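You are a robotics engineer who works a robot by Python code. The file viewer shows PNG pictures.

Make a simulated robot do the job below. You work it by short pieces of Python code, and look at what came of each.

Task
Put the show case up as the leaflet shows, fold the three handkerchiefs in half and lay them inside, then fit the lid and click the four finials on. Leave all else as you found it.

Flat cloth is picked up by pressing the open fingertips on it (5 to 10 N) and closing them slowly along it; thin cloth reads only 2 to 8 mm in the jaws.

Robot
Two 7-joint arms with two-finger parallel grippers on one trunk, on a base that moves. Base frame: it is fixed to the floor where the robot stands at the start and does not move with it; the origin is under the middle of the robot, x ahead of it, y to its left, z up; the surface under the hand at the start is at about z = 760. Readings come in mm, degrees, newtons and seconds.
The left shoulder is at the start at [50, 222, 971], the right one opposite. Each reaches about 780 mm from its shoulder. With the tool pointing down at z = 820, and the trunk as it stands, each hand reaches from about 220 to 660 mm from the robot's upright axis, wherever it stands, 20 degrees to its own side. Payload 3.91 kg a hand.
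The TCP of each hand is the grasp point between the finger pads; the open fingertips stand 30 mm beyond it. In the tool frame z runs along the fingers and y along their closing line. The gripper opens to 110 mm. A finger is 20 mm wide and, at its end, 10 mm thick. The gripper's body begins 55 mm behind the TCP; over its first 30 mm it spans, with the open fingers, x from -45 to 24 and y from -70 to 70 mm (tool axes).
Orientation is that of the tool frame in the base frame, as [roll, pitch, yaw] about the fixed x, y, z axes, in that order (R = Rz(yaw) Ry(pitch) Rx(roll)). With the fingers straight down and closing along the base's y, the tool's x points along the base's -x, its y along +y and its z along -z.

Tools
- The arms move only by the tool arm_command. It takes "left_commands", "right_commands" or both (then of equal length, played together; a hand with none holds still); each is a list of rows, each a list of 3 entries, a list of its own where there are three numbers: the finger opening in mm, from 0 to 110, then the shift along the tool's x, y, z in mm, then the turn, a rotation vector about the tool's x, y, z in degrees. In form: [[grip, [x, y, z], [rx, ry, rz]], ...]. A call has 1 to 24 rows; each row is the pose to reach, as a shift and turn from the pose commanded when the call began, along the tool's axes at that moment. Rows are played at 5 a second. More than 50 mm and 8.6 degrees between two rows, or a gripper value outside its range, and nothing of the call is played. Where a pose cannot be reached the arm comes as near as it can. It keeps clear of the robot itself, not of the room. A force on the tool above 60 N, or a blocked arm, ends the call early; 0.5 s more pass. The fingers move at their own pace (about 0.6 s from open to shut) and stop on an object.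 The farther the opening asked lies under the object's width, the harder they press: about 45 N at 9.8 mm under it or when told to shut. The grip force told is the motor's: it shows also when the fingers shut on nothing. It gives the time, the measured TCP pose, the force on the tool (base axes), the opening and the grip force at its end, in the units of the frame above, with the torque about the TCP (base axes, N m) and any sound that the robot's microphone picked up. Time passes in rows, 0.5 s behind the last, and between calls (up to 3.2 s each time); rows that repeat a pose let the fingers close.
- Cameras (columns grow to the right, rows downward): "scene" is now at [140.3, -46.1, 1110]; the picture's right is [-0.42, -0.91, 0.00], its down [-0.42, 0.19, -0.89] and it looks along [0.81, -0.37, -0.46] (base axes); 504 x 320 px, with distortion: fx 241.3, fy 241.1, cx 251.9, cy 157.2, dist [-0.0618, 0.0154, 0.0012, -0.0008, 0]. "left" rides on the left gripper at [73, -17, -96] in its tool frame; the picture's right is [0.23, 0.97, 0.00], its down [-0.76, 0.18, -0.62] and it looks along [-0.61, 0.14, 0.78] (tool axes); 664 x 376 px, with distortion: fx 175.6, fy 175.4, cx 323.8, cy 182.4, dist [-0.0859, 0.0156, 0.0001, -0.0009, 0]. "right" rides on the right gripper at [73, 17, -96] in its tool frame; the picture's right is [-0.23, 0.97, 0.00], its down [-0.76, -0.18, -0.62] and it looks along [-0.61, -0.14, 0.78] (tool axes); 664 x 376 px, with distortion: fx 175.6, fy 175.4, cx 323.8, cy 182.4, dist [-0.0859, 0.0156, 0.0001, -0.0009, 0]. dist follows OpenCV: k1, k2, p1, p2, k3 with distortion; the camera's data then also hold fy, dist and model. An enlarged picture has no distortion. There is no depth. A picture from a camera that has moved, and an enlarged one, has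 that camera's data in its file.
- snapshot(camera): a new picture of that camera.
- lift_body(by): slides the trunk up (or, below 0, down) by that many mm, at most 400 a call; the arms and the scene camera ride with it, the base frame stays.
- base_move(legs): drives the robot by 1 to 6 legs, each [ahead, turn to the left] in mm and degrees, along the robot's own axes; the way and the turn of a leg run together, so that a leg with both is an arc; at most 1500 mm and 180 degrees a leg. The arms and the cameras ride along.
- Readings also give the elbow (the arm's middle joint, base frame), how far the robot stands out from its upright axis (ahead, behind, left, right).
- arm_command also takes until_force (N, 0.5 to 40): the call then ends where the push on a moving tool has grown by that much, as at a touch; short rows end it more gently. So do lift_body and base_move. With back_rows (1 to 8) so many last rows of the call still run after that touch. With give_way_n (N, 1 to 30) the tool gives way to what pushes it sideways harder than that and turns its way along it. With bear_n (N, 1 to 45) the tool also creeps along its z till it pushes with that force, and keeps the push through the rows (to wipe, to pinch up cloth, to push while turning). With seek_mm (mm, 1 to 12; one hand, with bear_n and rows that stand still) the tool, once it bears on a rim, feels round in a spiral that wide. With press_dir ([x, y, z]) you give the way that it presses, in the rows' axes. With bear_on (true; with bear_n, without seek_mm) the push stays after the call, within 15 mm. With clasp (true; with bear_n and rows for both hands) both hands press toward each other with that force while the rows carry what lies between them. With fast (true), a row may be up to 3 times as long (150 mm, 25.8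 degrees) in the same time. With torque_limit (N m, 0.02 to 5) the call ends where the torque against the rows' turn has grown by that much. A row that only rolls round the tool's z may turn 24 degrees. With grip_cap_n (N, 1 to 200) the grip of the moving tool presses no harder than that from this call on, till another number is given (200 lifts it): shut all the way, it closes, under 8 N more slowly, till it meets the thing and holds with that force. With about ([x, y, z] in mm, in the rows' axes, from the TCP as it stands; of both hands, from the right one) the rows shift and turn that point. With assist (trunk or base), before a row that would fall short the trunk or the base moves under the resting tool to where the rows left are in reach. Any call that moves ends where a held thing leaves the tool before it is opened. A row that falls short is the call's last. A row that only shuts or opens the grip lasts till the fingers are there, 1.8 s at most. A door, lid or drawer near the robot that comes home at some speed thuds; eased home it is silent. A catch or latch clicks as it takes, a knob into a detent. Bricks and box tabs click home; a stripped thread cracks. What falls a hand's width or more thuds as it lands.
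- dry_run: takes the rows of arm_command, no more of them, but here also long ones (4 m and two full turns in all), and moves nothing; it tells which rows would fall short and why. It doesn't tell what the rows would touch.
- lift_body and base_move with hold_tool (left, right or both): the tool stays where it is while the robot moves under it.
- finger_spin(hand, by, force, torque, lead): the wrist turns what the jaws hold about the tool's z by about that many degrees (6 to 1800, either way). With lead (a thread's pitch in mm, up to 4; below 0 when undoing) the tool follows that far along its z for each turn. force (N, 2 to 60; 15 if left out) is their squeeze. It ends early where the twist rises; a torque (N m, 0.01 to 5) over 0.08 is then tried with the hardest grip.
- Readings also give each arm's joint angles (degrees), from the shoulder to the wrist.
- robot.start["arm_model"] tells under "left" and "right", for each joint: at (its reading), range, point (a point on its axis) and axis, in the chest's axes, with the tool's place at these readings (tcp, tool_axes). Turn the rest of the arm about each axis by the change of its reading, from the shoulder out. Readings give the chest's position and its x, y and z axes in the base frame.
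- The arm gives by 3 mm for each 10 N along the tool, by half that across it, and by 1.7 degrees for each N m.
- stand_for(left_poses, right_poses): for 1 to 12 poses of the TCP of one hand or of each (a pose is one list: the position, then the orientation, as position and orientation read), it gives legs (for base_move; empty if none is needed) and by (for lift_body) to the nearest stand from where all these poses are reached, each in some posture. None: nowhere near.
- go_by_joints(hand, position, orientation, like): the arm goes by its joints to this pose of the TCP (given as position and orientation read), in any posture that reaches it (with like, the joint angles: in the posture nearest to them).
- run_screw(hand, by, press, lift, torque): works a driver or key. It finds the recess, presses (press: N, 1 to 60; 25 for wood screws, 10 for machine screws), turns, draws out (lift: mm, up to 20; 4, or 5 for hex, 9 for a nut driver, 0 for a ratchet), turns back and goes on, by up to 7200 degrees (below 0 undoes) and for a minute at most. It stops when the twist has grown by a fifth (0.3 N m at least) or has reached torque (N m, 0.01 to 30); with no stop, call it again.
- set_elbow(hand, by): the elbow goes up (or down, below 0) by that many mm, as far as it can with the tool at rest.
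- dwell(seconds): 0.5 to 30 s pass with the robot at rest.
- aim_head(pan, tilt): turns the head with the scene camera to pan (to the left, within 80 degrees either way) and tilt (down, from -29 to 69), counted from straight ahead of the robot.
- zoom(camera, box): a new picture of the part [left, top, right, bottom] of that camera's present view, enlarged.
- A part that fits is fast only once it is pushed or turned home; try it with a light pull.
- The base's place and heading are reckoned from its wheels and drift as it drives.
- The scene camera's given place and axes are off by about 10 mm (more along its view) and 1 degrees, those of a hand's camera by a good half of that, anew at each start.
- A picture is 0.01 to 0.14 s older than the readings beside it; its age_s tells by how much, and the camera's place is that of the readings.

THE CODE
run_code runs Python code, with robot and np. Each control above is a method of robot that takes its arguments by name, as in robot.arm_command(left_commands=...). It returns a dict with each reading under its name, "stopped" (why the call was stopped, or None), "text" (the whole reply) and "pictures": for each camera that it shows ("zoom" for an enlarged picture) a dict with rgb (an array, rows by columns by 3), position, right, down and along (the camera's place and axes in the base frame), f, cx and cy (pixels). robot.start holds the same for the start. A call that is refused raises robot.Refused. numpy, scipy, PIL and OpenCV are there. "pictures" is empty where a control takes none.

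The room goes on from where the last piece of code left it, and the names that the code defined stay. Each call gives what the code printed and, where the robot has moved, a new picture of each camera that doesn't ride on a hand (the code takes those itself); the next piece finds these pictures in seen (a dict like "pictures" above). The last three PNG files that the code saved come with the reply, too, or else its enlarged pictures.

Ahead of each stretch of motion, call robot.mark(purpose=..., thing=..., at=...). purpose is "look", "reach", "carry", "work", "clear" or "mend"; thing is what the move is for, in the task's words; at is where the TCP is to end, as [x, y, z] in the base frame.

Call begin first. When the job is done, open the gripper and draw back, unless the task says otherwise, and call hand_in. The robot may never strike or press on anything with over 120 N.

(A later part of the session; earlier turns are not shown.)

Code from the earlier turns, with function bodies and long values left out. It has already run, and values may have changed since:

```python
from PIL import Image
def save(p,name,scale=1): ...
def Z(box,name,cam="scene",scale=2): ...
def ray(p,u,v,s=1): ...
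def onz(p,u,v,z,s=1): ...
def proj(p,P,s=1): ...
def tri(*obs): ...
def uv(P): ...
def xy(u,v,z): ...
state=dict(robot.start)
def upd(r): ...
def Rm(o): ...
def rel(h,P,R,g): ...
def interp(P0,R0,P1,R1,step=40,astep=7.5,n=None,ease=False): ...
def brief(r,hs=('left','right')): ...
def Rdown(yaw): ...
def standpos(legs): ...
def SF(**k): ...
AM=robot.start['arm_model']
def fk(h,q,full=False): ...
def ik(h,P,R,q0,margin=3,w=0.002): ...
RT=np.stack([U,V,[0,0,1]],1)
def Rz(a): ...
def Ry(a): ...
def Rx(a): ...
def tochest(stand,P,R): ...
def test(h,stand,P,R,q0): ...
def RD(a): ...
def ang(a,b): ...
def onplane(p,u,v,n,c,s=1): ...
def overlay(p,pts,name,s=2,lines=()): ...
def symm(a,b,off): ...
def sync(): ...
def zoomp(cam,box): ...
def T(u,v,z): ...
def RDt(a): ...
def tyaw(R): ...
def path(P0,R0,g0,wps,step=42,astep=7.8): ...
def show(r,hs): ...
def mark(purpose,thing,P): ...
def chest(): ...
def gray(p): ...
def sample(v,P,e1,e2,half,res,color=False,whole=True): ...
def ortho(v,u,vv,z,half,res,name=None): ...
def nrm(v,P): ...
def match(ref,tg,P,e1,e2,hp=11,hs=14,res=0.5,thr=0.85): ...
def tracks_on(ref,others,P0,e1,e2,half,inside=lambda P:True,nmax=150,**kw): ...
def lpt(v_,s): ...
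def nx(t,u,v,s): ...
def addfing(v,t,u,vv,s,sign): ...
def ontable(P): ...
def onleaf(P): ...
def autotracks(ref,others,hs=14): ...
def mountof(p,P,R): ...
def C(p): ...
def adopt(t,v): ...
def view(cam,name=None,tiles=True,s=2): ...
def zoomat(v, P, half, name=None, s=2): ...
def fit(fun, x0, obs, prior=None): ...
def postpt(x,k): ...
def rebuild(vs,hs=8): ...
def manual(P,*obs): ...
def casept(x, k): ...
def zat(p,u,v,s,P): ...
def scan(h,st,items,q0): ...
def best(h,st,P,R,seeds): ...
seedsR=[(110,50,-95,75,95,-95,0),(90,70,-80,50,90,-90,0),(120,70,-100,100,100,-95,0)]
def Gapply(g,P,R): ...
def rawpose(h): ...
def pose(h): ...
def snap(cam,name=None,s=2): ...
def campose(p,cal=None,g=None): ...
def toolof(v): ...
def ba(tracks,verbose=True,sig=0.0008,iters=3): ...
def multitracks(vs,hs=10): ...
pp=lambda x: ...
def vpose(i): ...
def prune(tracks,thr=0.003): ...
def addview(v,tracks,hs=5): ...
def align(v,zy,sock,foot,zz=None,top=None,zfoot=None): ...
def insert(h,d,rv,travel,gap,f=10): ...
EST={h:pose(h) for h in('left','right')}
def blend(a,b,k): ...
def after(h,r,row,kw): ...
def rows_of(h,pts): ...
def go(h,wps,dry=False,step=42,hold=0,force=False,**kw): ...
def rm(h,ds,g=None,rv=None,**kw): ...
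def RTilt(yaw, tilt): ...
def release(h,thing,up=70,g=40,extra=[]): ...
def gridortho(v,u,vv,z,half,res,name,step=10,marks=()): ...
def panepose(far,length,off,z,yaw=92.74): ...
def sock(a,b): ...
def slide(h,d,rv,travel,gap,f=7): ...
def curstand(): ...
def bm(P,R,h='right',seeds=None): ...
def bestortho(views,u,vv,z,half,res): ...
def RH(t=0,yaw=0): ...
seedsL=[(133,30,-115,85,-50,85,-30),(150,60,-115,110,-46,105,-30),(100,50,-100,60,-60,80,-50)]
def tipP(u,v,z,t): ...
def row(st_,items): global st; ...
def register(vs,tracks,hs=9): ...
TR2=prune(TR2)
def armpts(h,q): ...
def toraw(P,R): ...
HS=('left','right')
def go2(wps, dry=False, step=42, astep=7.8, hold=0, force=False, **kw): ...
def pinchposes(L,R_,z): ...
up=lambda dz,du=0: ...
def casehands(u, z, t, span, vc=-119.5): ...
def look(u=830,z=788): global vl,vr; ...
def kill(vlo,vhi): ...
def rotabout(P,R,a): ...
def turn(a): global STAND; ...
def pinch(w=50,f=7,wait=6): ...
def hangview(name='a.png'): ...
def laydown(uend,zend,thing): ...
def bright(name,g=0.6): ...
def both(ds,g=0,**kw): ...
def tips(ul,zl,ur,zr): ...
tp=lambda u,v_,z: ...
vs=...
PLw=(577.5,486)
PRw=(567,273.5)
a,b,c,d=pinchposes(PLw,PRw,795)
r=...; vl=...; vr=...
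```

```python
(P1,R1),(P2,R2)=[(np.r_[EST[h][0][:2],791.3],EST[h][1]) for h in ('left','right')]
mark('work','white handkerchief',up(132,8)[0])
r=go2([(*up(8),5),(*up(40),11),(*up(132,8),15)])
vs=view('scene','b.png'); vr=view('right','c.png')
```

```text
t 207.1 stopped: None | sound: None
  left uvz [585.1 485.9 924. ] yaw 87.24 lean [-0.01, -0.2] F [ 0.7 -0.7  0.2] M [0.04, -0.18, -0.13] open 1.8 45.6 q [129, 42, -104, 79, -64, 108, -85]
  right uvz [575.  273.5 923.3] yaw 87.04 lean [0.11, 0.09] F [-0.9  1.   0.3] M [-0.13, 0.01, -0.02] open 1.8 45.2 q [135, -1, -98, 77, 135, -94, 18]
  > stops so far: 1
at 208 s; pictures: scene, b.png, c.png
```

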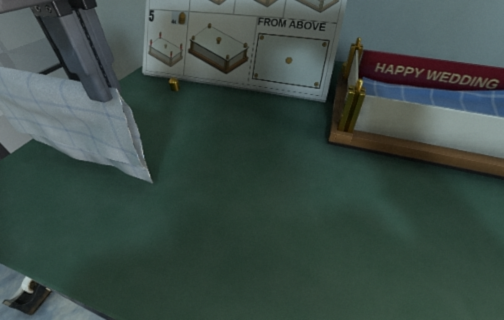

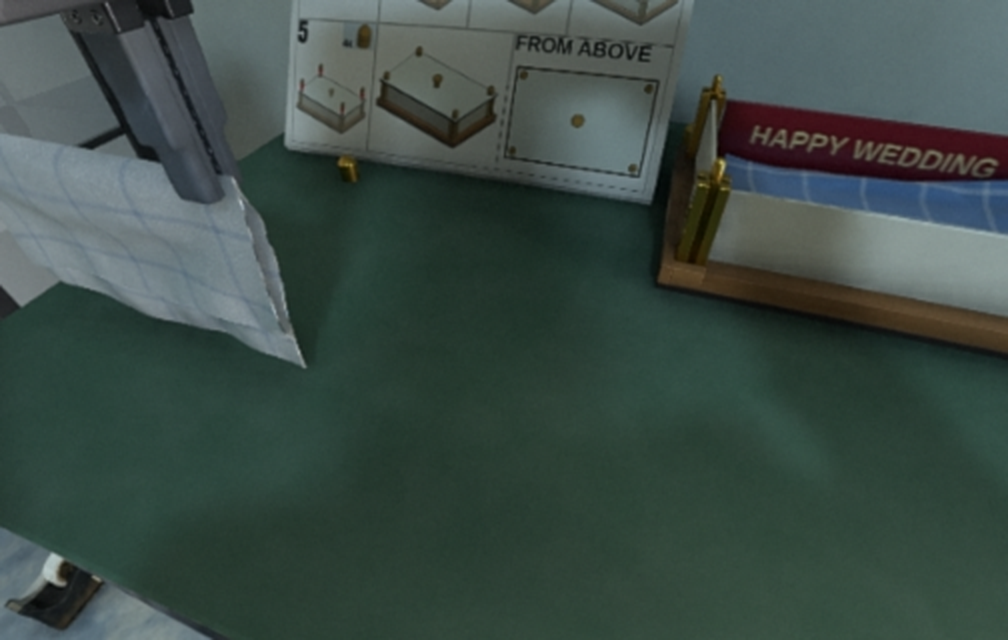

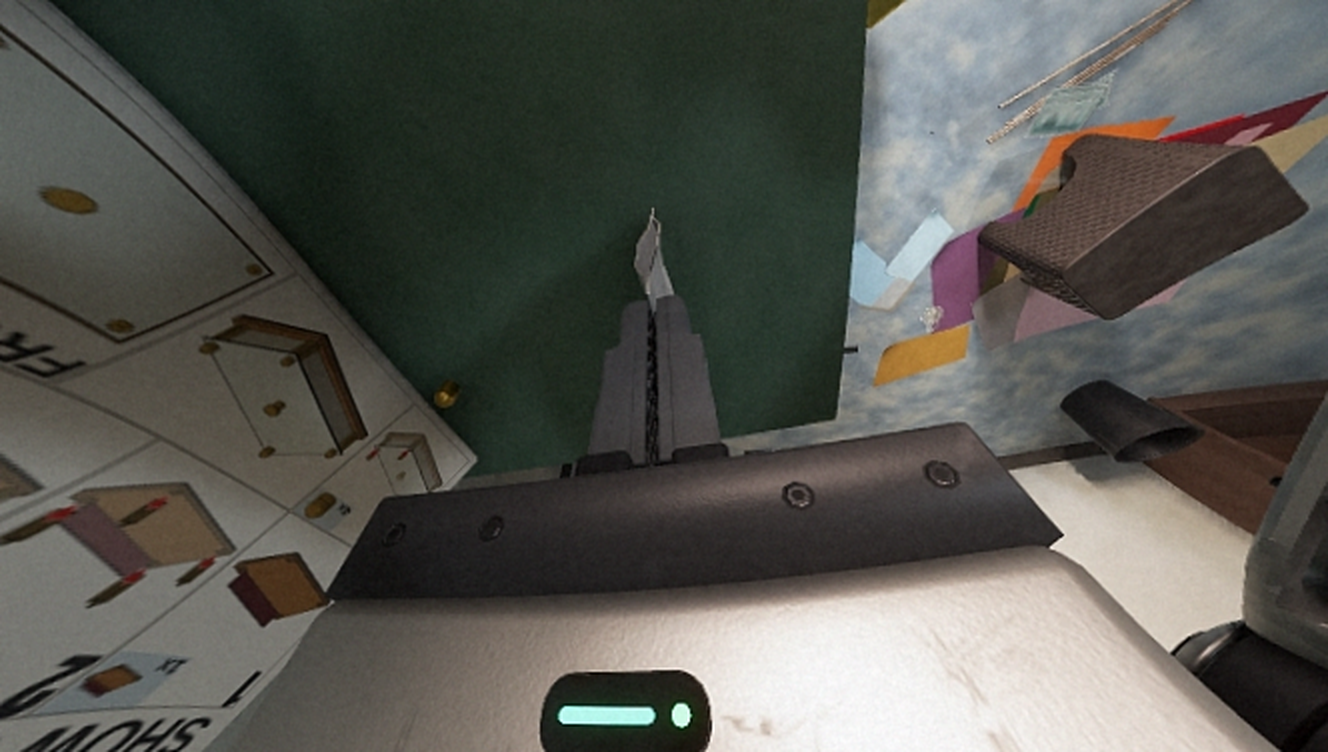

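```python
span=float(np.linalg.norm((EST['left'][0]-EST['right'][0])[:2])); print(span)
mark('carry','white handkerchief',casehands(885,803,10,span,-119.5)[0])
turn(-40)
kill(245,520)
vs=view('scene','a.png'); vl=view('left'); vr=view('right','c.png')
register([vs,vl,vr],TR2)
print(uv(pose('left')[0]),uv(pose('right')[0]),curstand())
```

```text
212.41812452095513
t 210.8 stopped: None | sound: None
  left uvz [810.9 199.  924. ] yaw 46.44 lean [0.15, -0.28] F [-0.5 -1.9  0.5] M [-0.0, -0.14, -0.08] open 1.8 44.9 q [129, 42, -104, 79, -64, 108, -85]
  right uvz [665.3  44.3 923.1] yaw 46.54 lean [0.14, 0.0] F [-0.8  0.9  0.8] M [0.06, -0.06, 0.28] open 1.8 45.1 q [135, -1, -98, 77, 135, -94, 18]
  > stops so far: 1
[310.   36.3 -11.1 873.7]
register 40 G [0.3 1.1] 0.09 med res 0.2
[810.  202.2 924. ] [665.4  46.5 923.1] (np.float64(310.13949703284675), np.float64(36.459092631322164), np.float64(-10.705009065634407), np.float64(873.7))
at 212 s; pictures: scene, a.png, c.png
```

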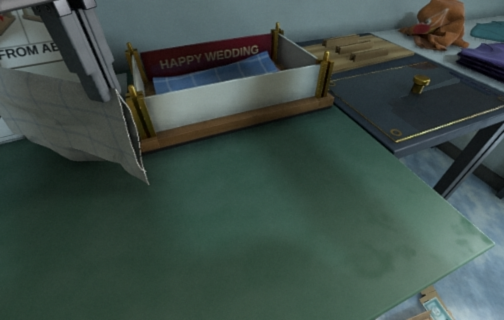

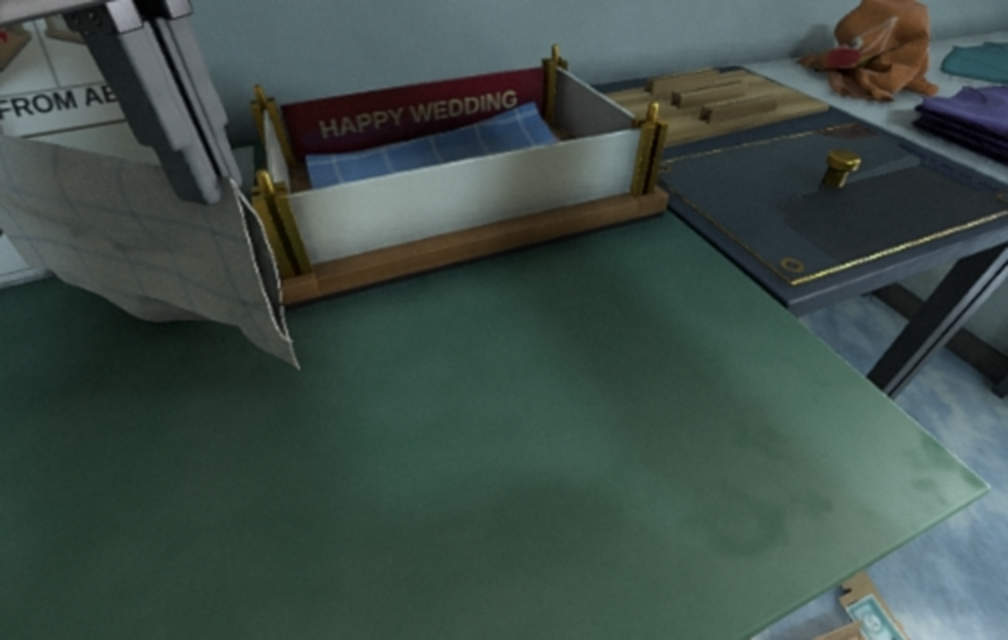

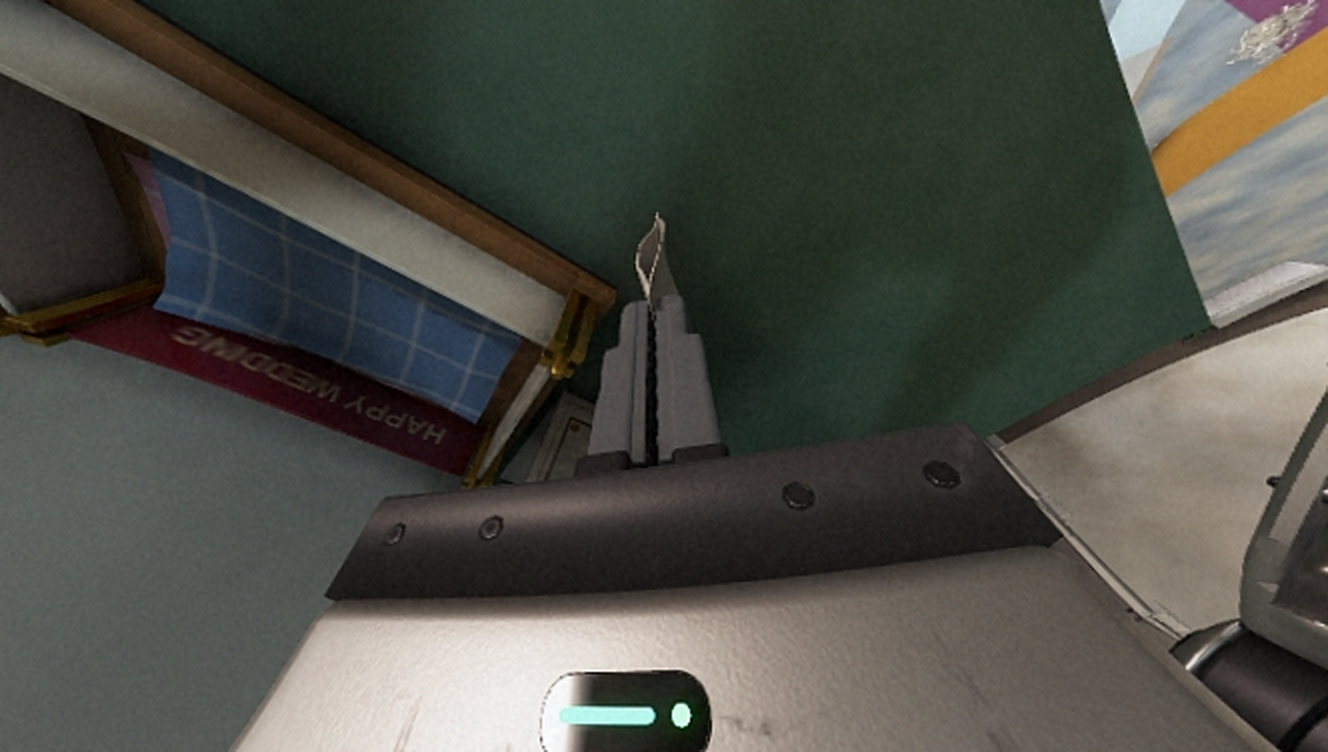

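```python
vc=-119.5
def pairat(u,v,z,a,t=0):
    Q=RT@Rz(a); c=T(u,v,z); R=RH(t,a)
    return c+Q@[0,span/2,0],R,c-Q@[0,span/2,0],R
wps=[(*pairat(678,52,928,-27,1),0,36),(*pairat(652,-42,931,-11,3),0,36)]+[(*casehands(u,z,t,span,vc),0,s) for (u,z,t,s) in [(660,903,4,32),(780,890,8,24),(838,861,10,17),(866,838,10,14)]]
r=go2(wps)
if r is not None:
    look(830,793); vs=view('scene','c.png')
```

```text
t 216.8 stopped: None | sound: None
  left uvz [862.2 -15.9 867.2] yaw 88.49 lean [9.84, -0.36] F [-1.  -0.9  1.7] M [-0.1, -0.18, 0.05] open 1.8 45.2 q [122, 7, -112, 57, -63, 88, -35]
  right uvz [ 857.8 -228.8  866.7] yaw 88.89 lean [10.05, 0.0] F [-1.3  0.3  0.9] M [0.11, -0.06, 0.29] open 1.8 44.5 q [114, 20, -98, 54, 104, -94, -66]
  > stops so far: 1
at 217 s; pictures: scene, a.png, b.png, c.png
```

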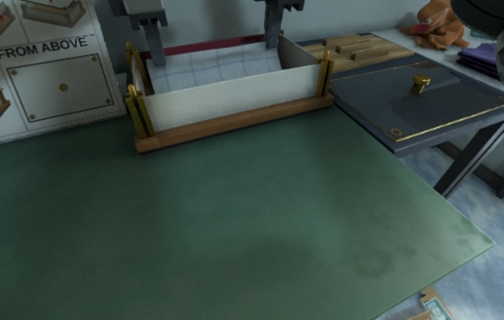

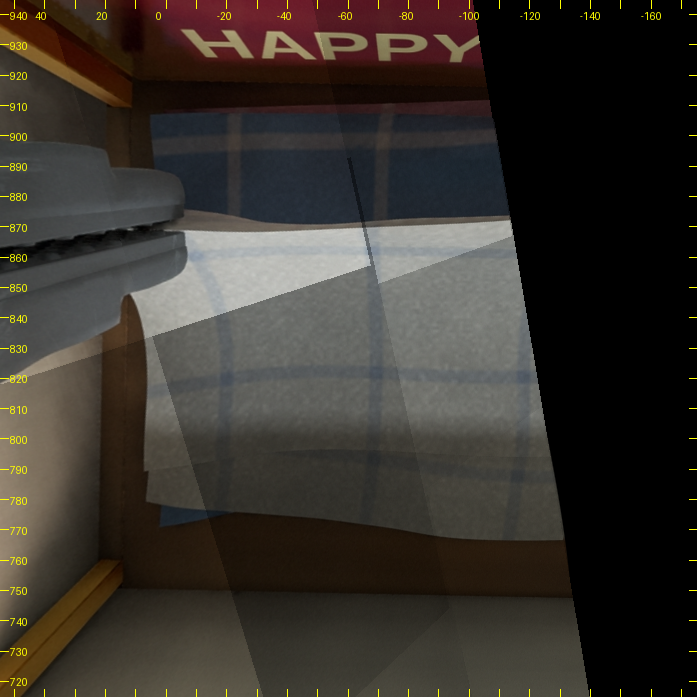

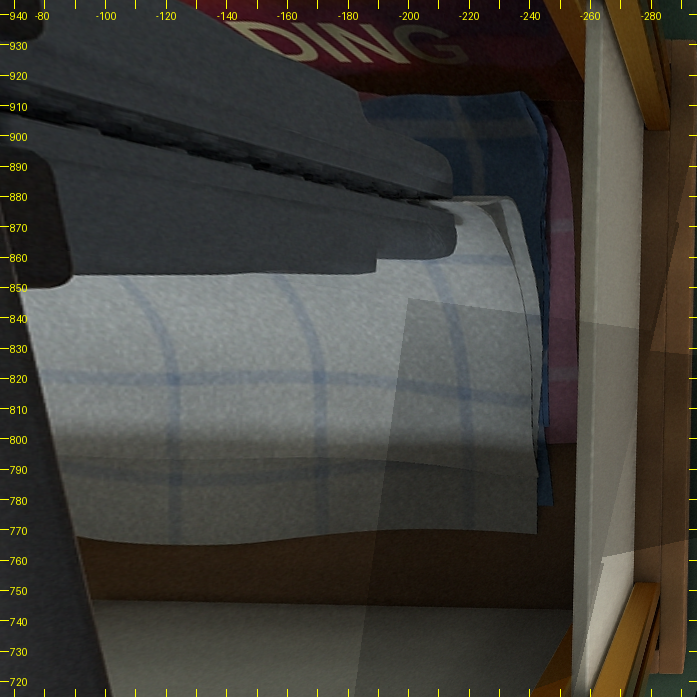

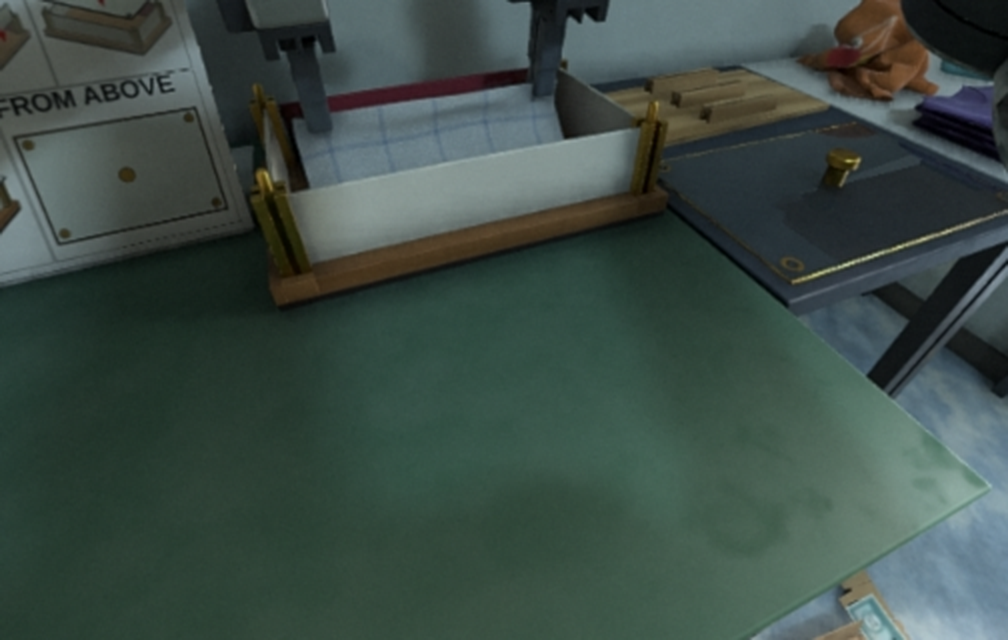

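```python
laydown(887,804,'white handkerchief')
look(830,795); vs=view('scene'); zoomat(vs,T(835,-120,810),110,'c.png')
```

```text
t 218.4 stopped: None | sound: None
  left uvz [884.1 -15.7 833.7] yaw 88.89 lean [9.95, -0.09] F [-1.2 -0.7  0.2] M [-0.15, -0.5, -0.05] open 1.8 44.8 q [117, 6, -113, 54, -65, 86, -37]
  right uvz [ 879.6 -228.2  833.1] yaw 88.89 lean [9.95, 0.0] F [-0.5  0.8  0.3] M [-0.03, -0.0, 0.29] open 1.8 45.1 q [109, 17, -98, 49, 102, -91, -68]
  > stops so far: 1
t 221.1 stopped: None | sound: None
  left uvz [847.7 -16.2 924.8] yaw 88.89 lean [8.27, 0.04] F [-1.2  0.5  0.4] M [-0.26, -0.32, -0.18] open 16.9 0.0 q [126, 4, -110, 49, -59, 96, -38]
  right uvz [ 843.6 -227.7  925.3] yaw 88.89 lean [8.07, -0.26] F [-0.4  0.2  1.2] M [0.04, -0.16, 0.27] open 16.9 0.1 q [118, 16, -97, 46, 106, -102, -69]
  > stops so far: 1
at 221 s; pictures: scene, a.png, b.png, c.png
```

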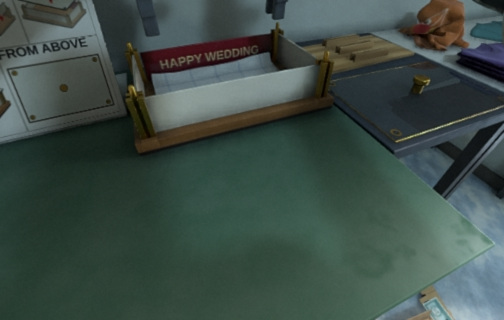

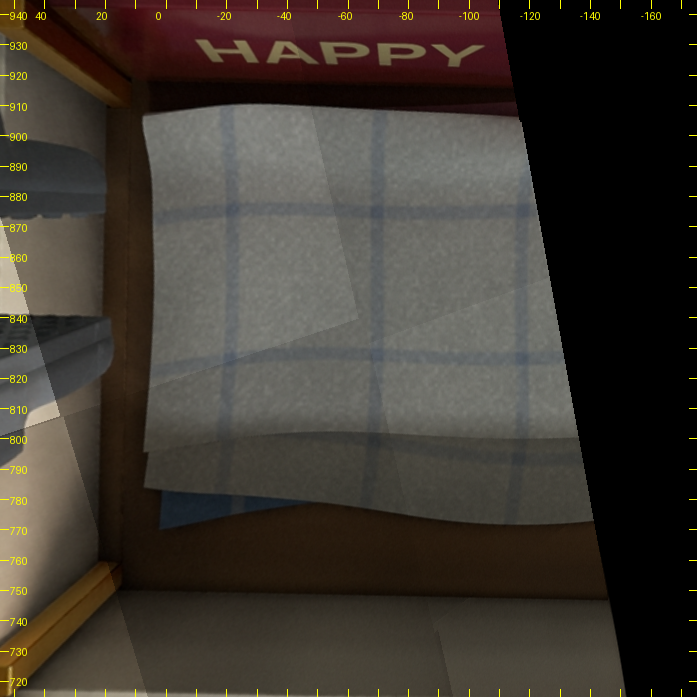

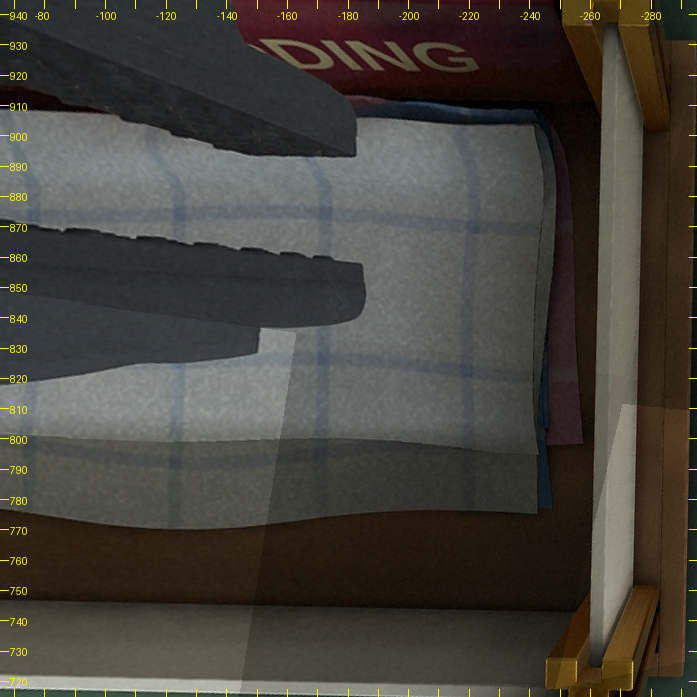

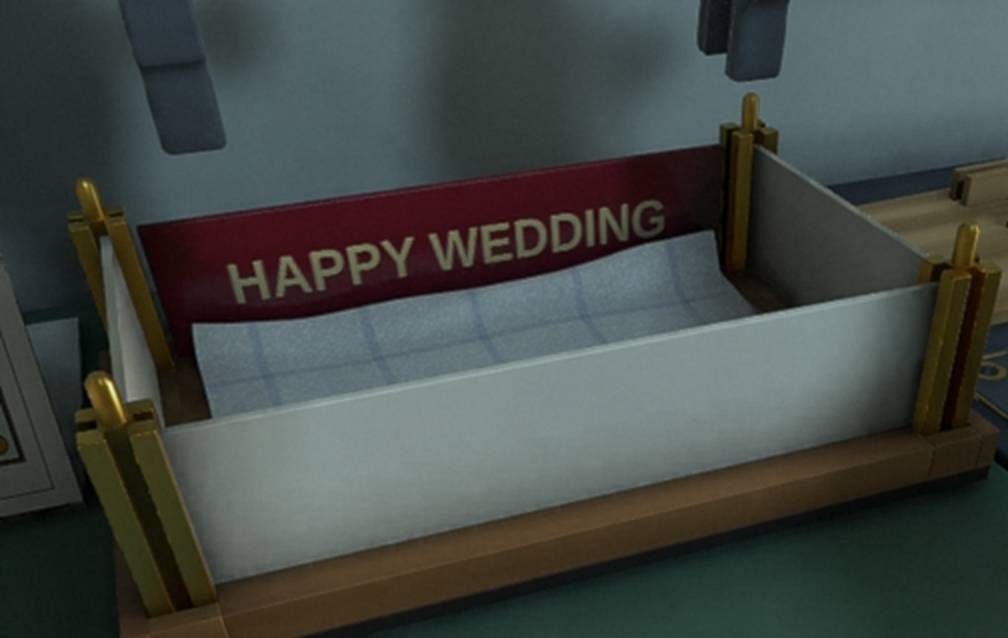

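```python
zl=zoomat(vs,T(715,-480,765),100,'a.png'); zk=zoomat(vs,T(718,-480,780),42,'b.png')
print(AM['right']['range']); 
p,r_,pts,axs=fk('right',state['right_joint angles'],True); print(np.round(pts),np.round(p))
qR=[tuple(state['right_joint angles'])]+list(seedsR); qL=[tuple(state['left_joint angles'])]+list(seedsL)
def m(P,R,h='right'):
    b=bm(P,R,h,qR if h=='right' else qL); return None if b is None else b[0]
for hd in (-10.7,0,10,20,30,40):
    st=(310.2,36.3,hd,873.)
    print(hd,'lid',[(y,m(T(718,-480,801),RDt(y)),m(T(718,-480,925),RDt(y)),m(T(831,-121,915),RDt(y)),m(T(831,-121,886),RDt(y))) for y in (0,45,90)])
```

```text
[[-66.0, 170.0], [-23.0, 147.0], [-147.0, 147.0], [2.0, 144.0], [-164.0, 164.0], [-115.0, 115.0], [-172.0, 172.0]]
[[  50. -158.    0.]
 [  50. -222.    0.]
 [ 125. -248.   41.]
 [ 307. -288.  136.]
 [ 389. -260.  174.]
 [ 547. -164.  240.]
 [ 554. -163.  185.]] [ 573. -160.   52.]
-10.7 lid [(0, 20, 9, 13, 17), (45, 20, 9, 13, 17), (90, 20, 9, 13, 17)]
0 lid [(0, 13, 4, 17, 20), (45, 13, 3, 17, 20), (90, 13, 4, 16, 19)]
10 lid [(0, 5, None, 16, 18), (45, 6, None, 16, 19), (90, 6, None, 16, 18)]
20 lid [(0, 24, 14, 13, 15), (45, 24, 14, 12, 14), (90, 24, 14, 13, 15)]
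30 lid [(0, 15, 9, 4, 6), (45, 14, 9, 4, 6), (90, 14, 9, 4, 6)]
40 lid [(0, 4, 3, None, 21), (45, 4, 3, None, 20), (90, 4, 3, None, 20)]
at 221 s; pictures: a.png, b.png
```

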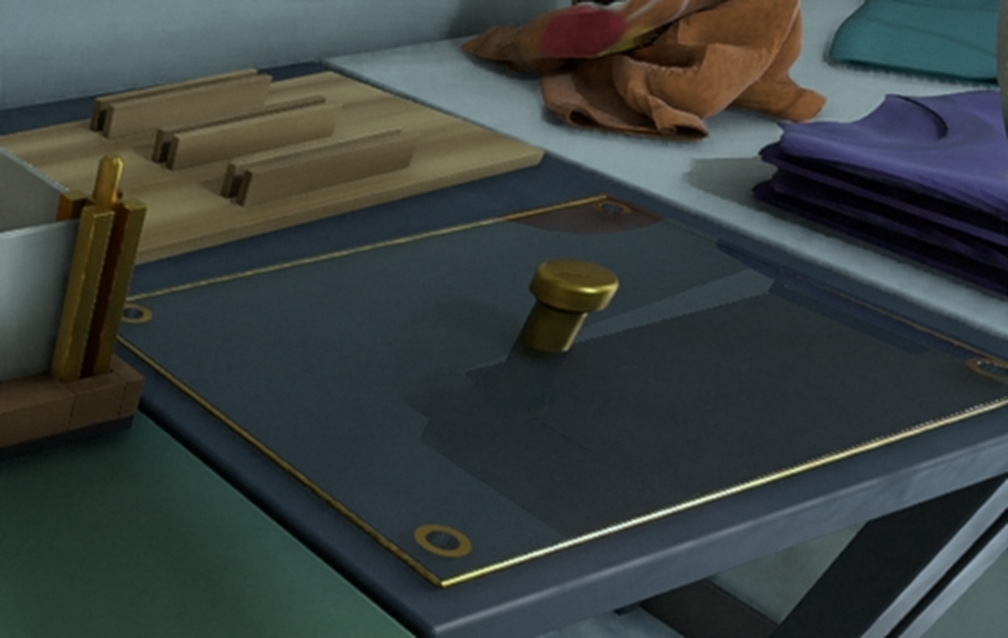

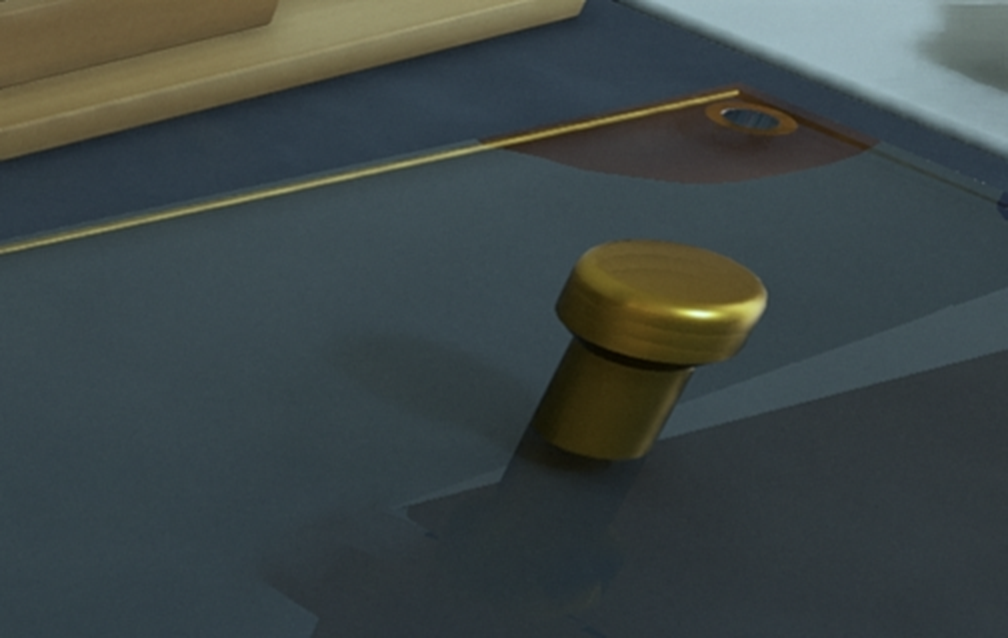

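```python
for nm,(x,y) in dict(FL=(443,540),BL=(131,314),BR=(614,209),FR=(991,368)).items():
    print(nm,uv(onz(C(zl),x,y,765,2)))
def hole(x,k):
    return T(x[0],x[1],x[3])+RT@Rz(x[2])@np.array([k[0]*90,k[1]*150,0.])
LID,res=fit(hole,[718,-480,0,765],[(zl,443,540,2,(-1,1)),(zl,131,314,2,(1,1)),(zk,751,119,2,(1,-1)),(zl,991,368,2,(-1,-1))])
print(LID,res)
print('knob top z',zat(zk,668,266,2,T(LID[0],LID[1],0)), uv(onz(C(zk),668,266,795,2)))
def reach(P,h,hd,zc,tilts=(0,10,20,30)):
    global st
    st=(310.2,36.3,hd,zc); s=np.array([310.2,36.3])+(Rz(hd)@[50,222*(1 if h=='left' else -1),0])[:2]
    y=np.degrees(np.arctan2(P[1]-s[1],P[0]-s[0]))
    return round(y),[m(T(*P),RTilt(y,t),h) for t in tilts]
pts_=dict(F2=(1008,29,800),F3=(982,-271,800),F4=(1008,-181,800),BL=(924,26,900),BR=(918.5,-273,900),FR=(738.6,-269.5,900),FL=(744,30,900))
for hd in (-10.7,10,20,30,40):
    print(hd,{k:reach(P,'right',hd,873) for k,P in pts_.items()})
```

```text
FL [ 612.9 -341.1  765. ]
BL [ 792.5 -343.9  765. ]
BR [ 785.5 -644.7  765. ]
FR [ 607.8 -641.2  765. ]
[ 700.2 -493.    -1.1  764.9] [0.11, 0.4, 0.57, 0.52]
knob top z 796.2078881250977 [ 702.7 -495.2  795. ]
-10.7 {'F2': (18, [None, None, None, None]), 'F3': (-7, [None, None, None, 22]), 'F4': (1, [None, None, None, None]), 'BL': (20, [None, None, None, 6]), 'BR': (-8, [None, None, 25, 38]), 'FR': (-11, [18, 24, 29, 32]), 'FL': (27, [17, 24, 30, 35])}
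10 {'F2': (18, [None, None, 6, 37]), 'F3': (-9, [None, 27, 35, 41]), 'F4': (-1, [None, None, 36, 43]), 'BL': (21, [None, 21, 31, 39]), 'BR': (-11, [10, 19, 25, 30]), 'FR': (-16, [6, 8, 9, 11]), 'FL': (30, [23, 28, 33, 32])}
20 {'F2': (18, [None, 21, 37, 44]), 'F3': (-12, [18, 26, 31, 37]), 'F4': (-3, [6, 27, 34, 40]), 'BL': (20, [13, 24, 30, 37]), 'BR': (-14, [9, 14, 18, 22]), 'FR': (-21, [None, 22, 24, 18]), 'FL': (31, [21, 25, 29, 24])}
30 {'F2': (16, [18, 28, 35, 42]), 'F3': (-15, [16, 20, 25, 30]), 'F4': (-5, [18, 24, 29, 35]), 'BL': (19, [14, 22, 27, 31]), 'BR': (-17, [2, 4, 6, 9]), 'FR': (-27, [15, 17, 17, 14]), 'FL': (30, [17, 21, 22, 17])}
40 {'F2': (14, [20, 26, 31, 37]), 'F3': (-19, [6, 12, 26, 38]), 'F4': (-9, [13, 17, 21, 31]), 'BL': (16, [11, 16, 20, 22]), 'BR': (-22, [18, 22, 25, 26]), 'FR': (-34, [8, 8, 8, 8]), 'FL': (28, [10, 11, 13, 11])}
at 221 s; pictures: none, as the robot has not moved
```

```python
mark('reach','lid',T(700.2,-493,801))
wps=[(T(818,150,925),RH(4,-12),T(782,-360,915),RH(3,-30),36),
     (T(810,345,875),RDt(60),T(700.2,-493,850),RDt(30),52)]
r=go2(wps)
if r is not None:
    vl=view('left','b.png'); vr=view('right','c.png')
```

```text
t 223.5 stopped: None | sound: None
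  left uvz [808.9 345.2 874.1] yaw 60.19 lean [-0.01, -0.22] F [-0.6 -0.6  0.4] M [-0.07, -0.33, -0.1] open 52.0 0.0 q [133, 62, -114, 84, -72, 107, -88]
  right uvz [ 699.8 -493.1  850.1] yaw 29.69 lean [-0.26, -0.15] F [-0.6  0.2 -0.1] M [0.08, 0.03, 0.13] open 51.7 0.1 q [121, 57, -107, 65, 101, -106, -33]
  > stops so far: 1
at 224 s; pictures: scene, b.png, c.png
```

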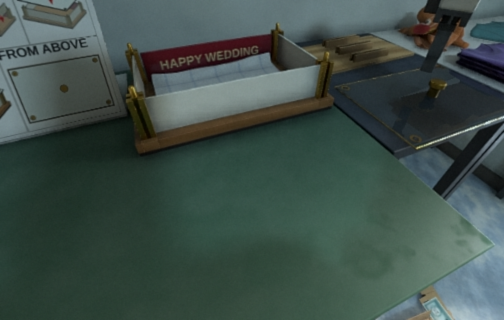

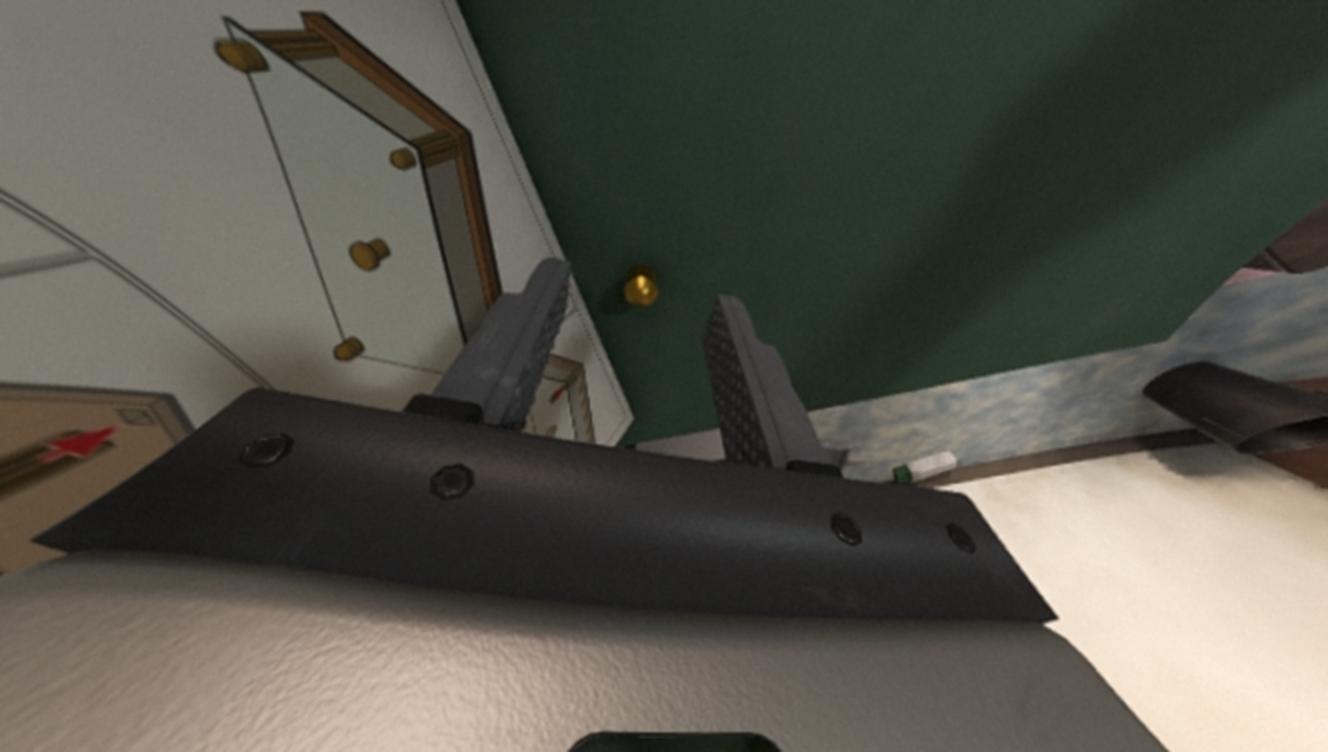

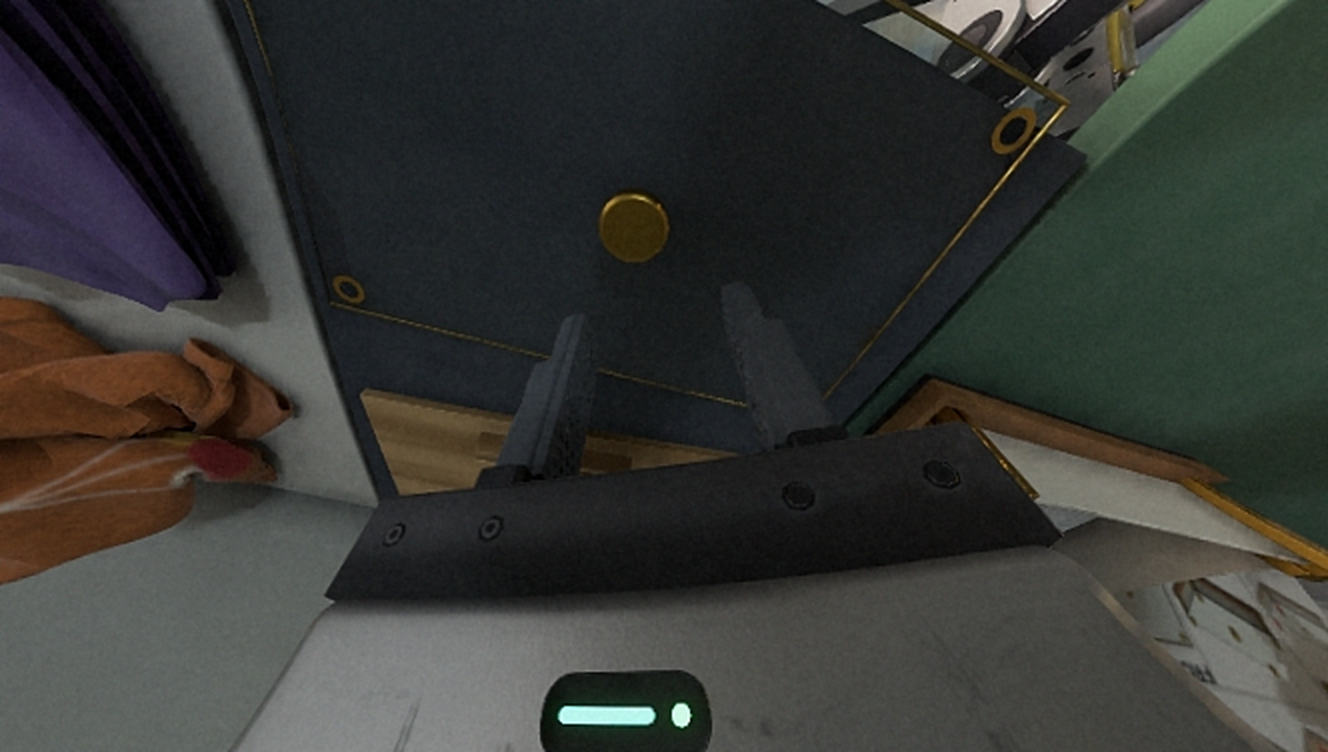

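```python
z1=zoomat(vr,hole(LID,(-1,1)),55); z2=zoomat(vr,hole(LID,(1,-1)),55); z3=zoomat(vr,T(700.2,-493,796),55)
ims=[]
for P,nm in [(hole(LID,(-1,1)),'x1.png'),(hole(LID,(1,-1)),'x2.png'),(T(700.2,-493,796),'x3.png')]:
    p=uv(P); gridortho(vr,p[0],p[1],p[2],22,0.1,nm,step=5,marks=[(p[0],p[1])]); ims.append(np.array(Image.open(nm)))
    print(p)
Image.fromarray(np.hstack(ims)).save('a.png'); bright('a.png')
vs=view('scene'); zk2=zoomat(vs,T(700,-493,795),42,'b.png')
```

```text
[ 613.1 -341.3  764.9]
[ 787.2 -644.7  764.9]
[ 700.2 -493.   796. ]
at 224 s; pictures: x3.png, a.png, b.png
```

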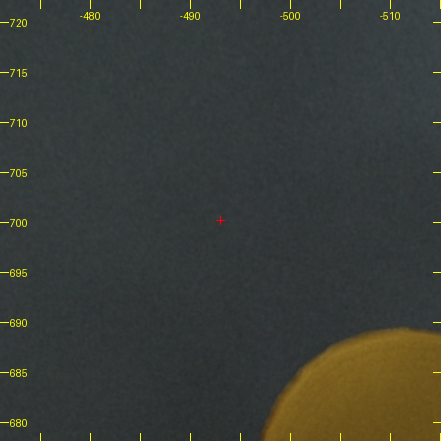

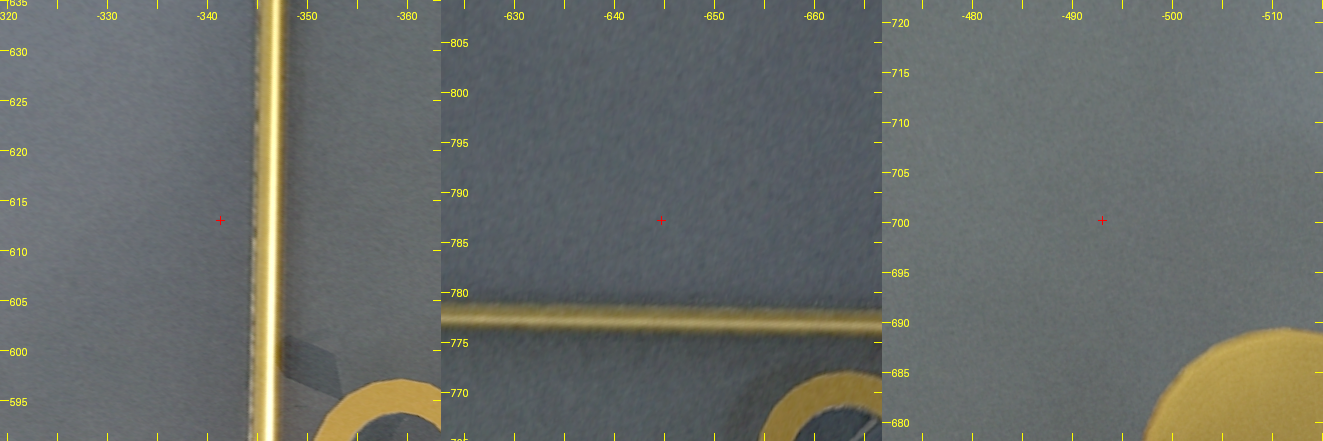

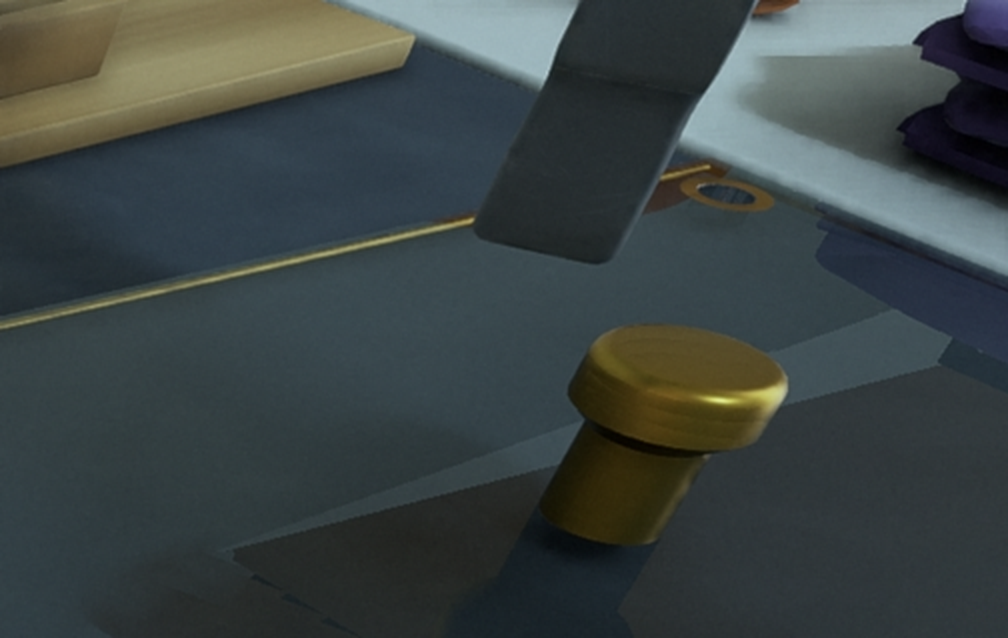

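```python
LID0=LID.copy(); LID=np.array([675.3,-511.3,-1.1,764.9])
def lidshots(v,LID,keys=((-1,1),(1,-1)),knob=True,name='a.png',zoom=55,half=22):
    ims=[]; fs=[]
    for P in [hole(LID,k) for k in keys]+([T(LID[0],LID[1],LID[3]+31)] if knob else []):
        zoomat(v,P,zoom); p=uv(P); fs.append(gridortho(v,p[0],p[1],p[2],half,0.1,'/tmp/x.png',step=5,marks=[(p[0],p[1])])); ims.append(np.array(Image.open('/tmp/x.png')))
    Image.fromarray(np.hstack(ims)).save(name); bright(name); return fs
vr=view('right'); fs=lidshots(vr,LID)
vs=view('scene'); fs2=lidshots(vs,LID,keys=((-1,1),(1,1),(1,-1)),knob=False,name='b.png',zoom=42)
for nm in ('vLid','vP'):
    v_=globals()[nm]; gridortho(v_,700,-490,765,190,0.7,'/tmp/%s.png'%nm,step=20,marks=[(700.2,-493)])
Image.fromarray(np.hstack([np.array(Image.open('/tmp/%s.png'%nm)) for nm in ('vLid','vP')])).save('c.png'); bright('c.png')
```

```text
at 224 s; pictures: vLid.png, vP.png, c.png
```

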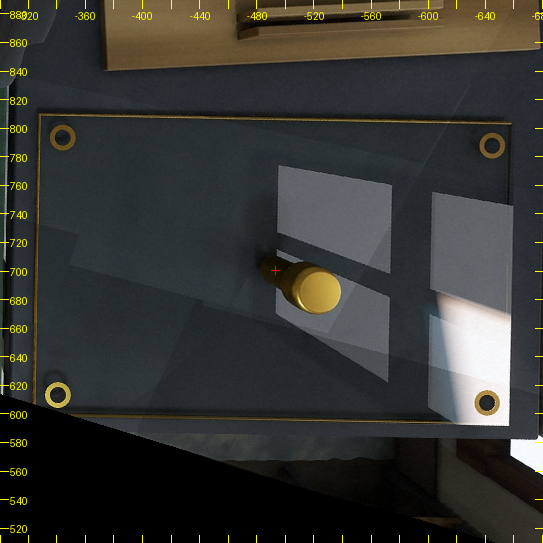

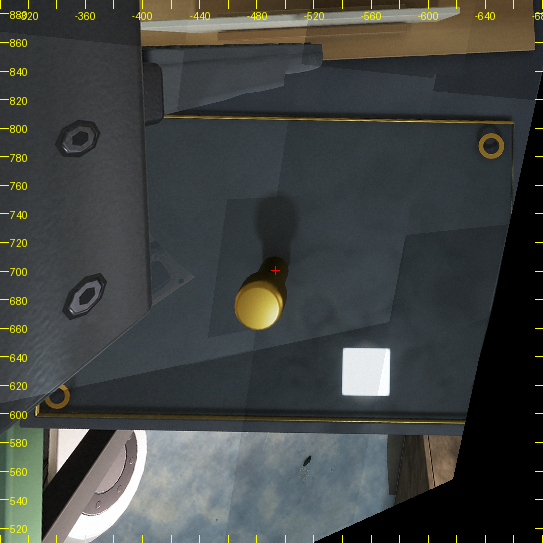

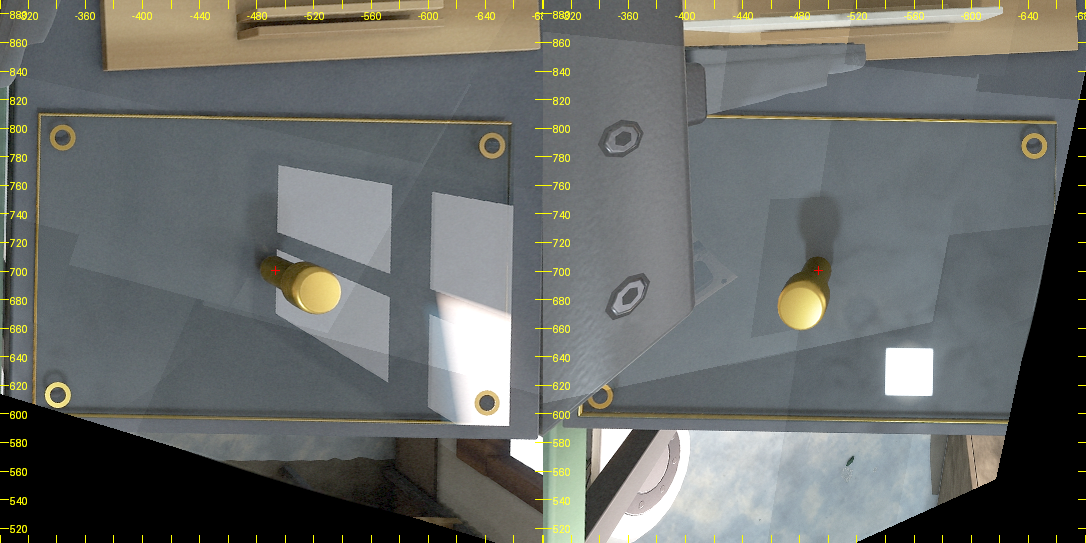

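View /tmp/x.png

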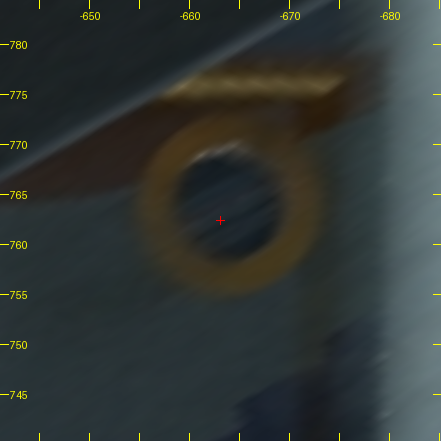

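```python
A=np.array(Image.open('a.png')); B=np.array(Image.open('b.png')); Image.fromarray(np.vstack([A,B])).save('d.png')
def lidshots(v,LID,keys=((-1,1),(1,-1)),knob=True,name='a.png',zoom=55,half=22):
    ims=[]; fs=[]
    for P in [hole(LID,k) for k in keys]+([T(LID[0],LID[1],LID[3]+31)] if knob else []):
        zoomat(v,P,zoom); p=uv(P); fs.append(gridortho(v,p[0],p[1],p[2],half,0.1,name,step=5,marks=[(p[0],p[1])])); ims.append(np.array(Image.open(name)))
    Image.fromarray(np.hstack(ims)).save(name); bright(name); return fs
```

```text
at 224 s; pictures: d.png
```

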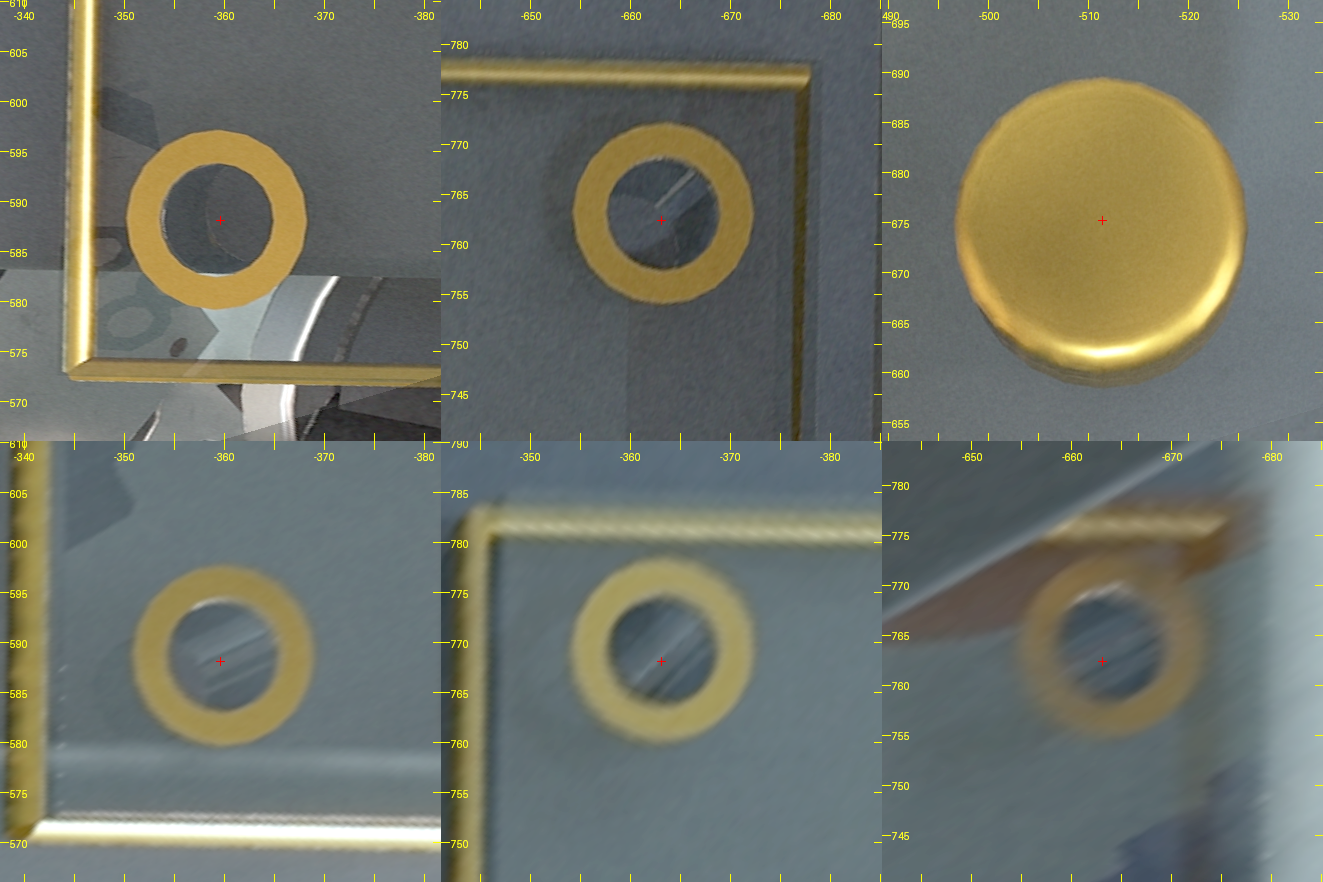

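```python
LID=np.array([675.6,-511.2,-1.03,764.9])
mark('reach','lid',T(LID[0],LID[1],801))
r=go('right',[(T(LID[0]+1,LID[1]+0.7,835),RDt(30),50,20),(T(LID[0],LID[1],801),RDt(30),44,17)])
vr=view('right','b.png'); fs=lidshots(vr,LID)
```

```text
t 225.0 stopped: None | sound: None
  right uvz [ 675.3 -511.   801.7] yaw 30.29 lean [-0.15, 0.26] F [-0.4 -0.6  0.7] M [0.14, 0.01, 0.31] open 43.7 0.1 q [117, 65, -107, 73, 98, -101, -34]
  > stops so far: 1
at 225 s; pictures: scene, b.png, a.png
```

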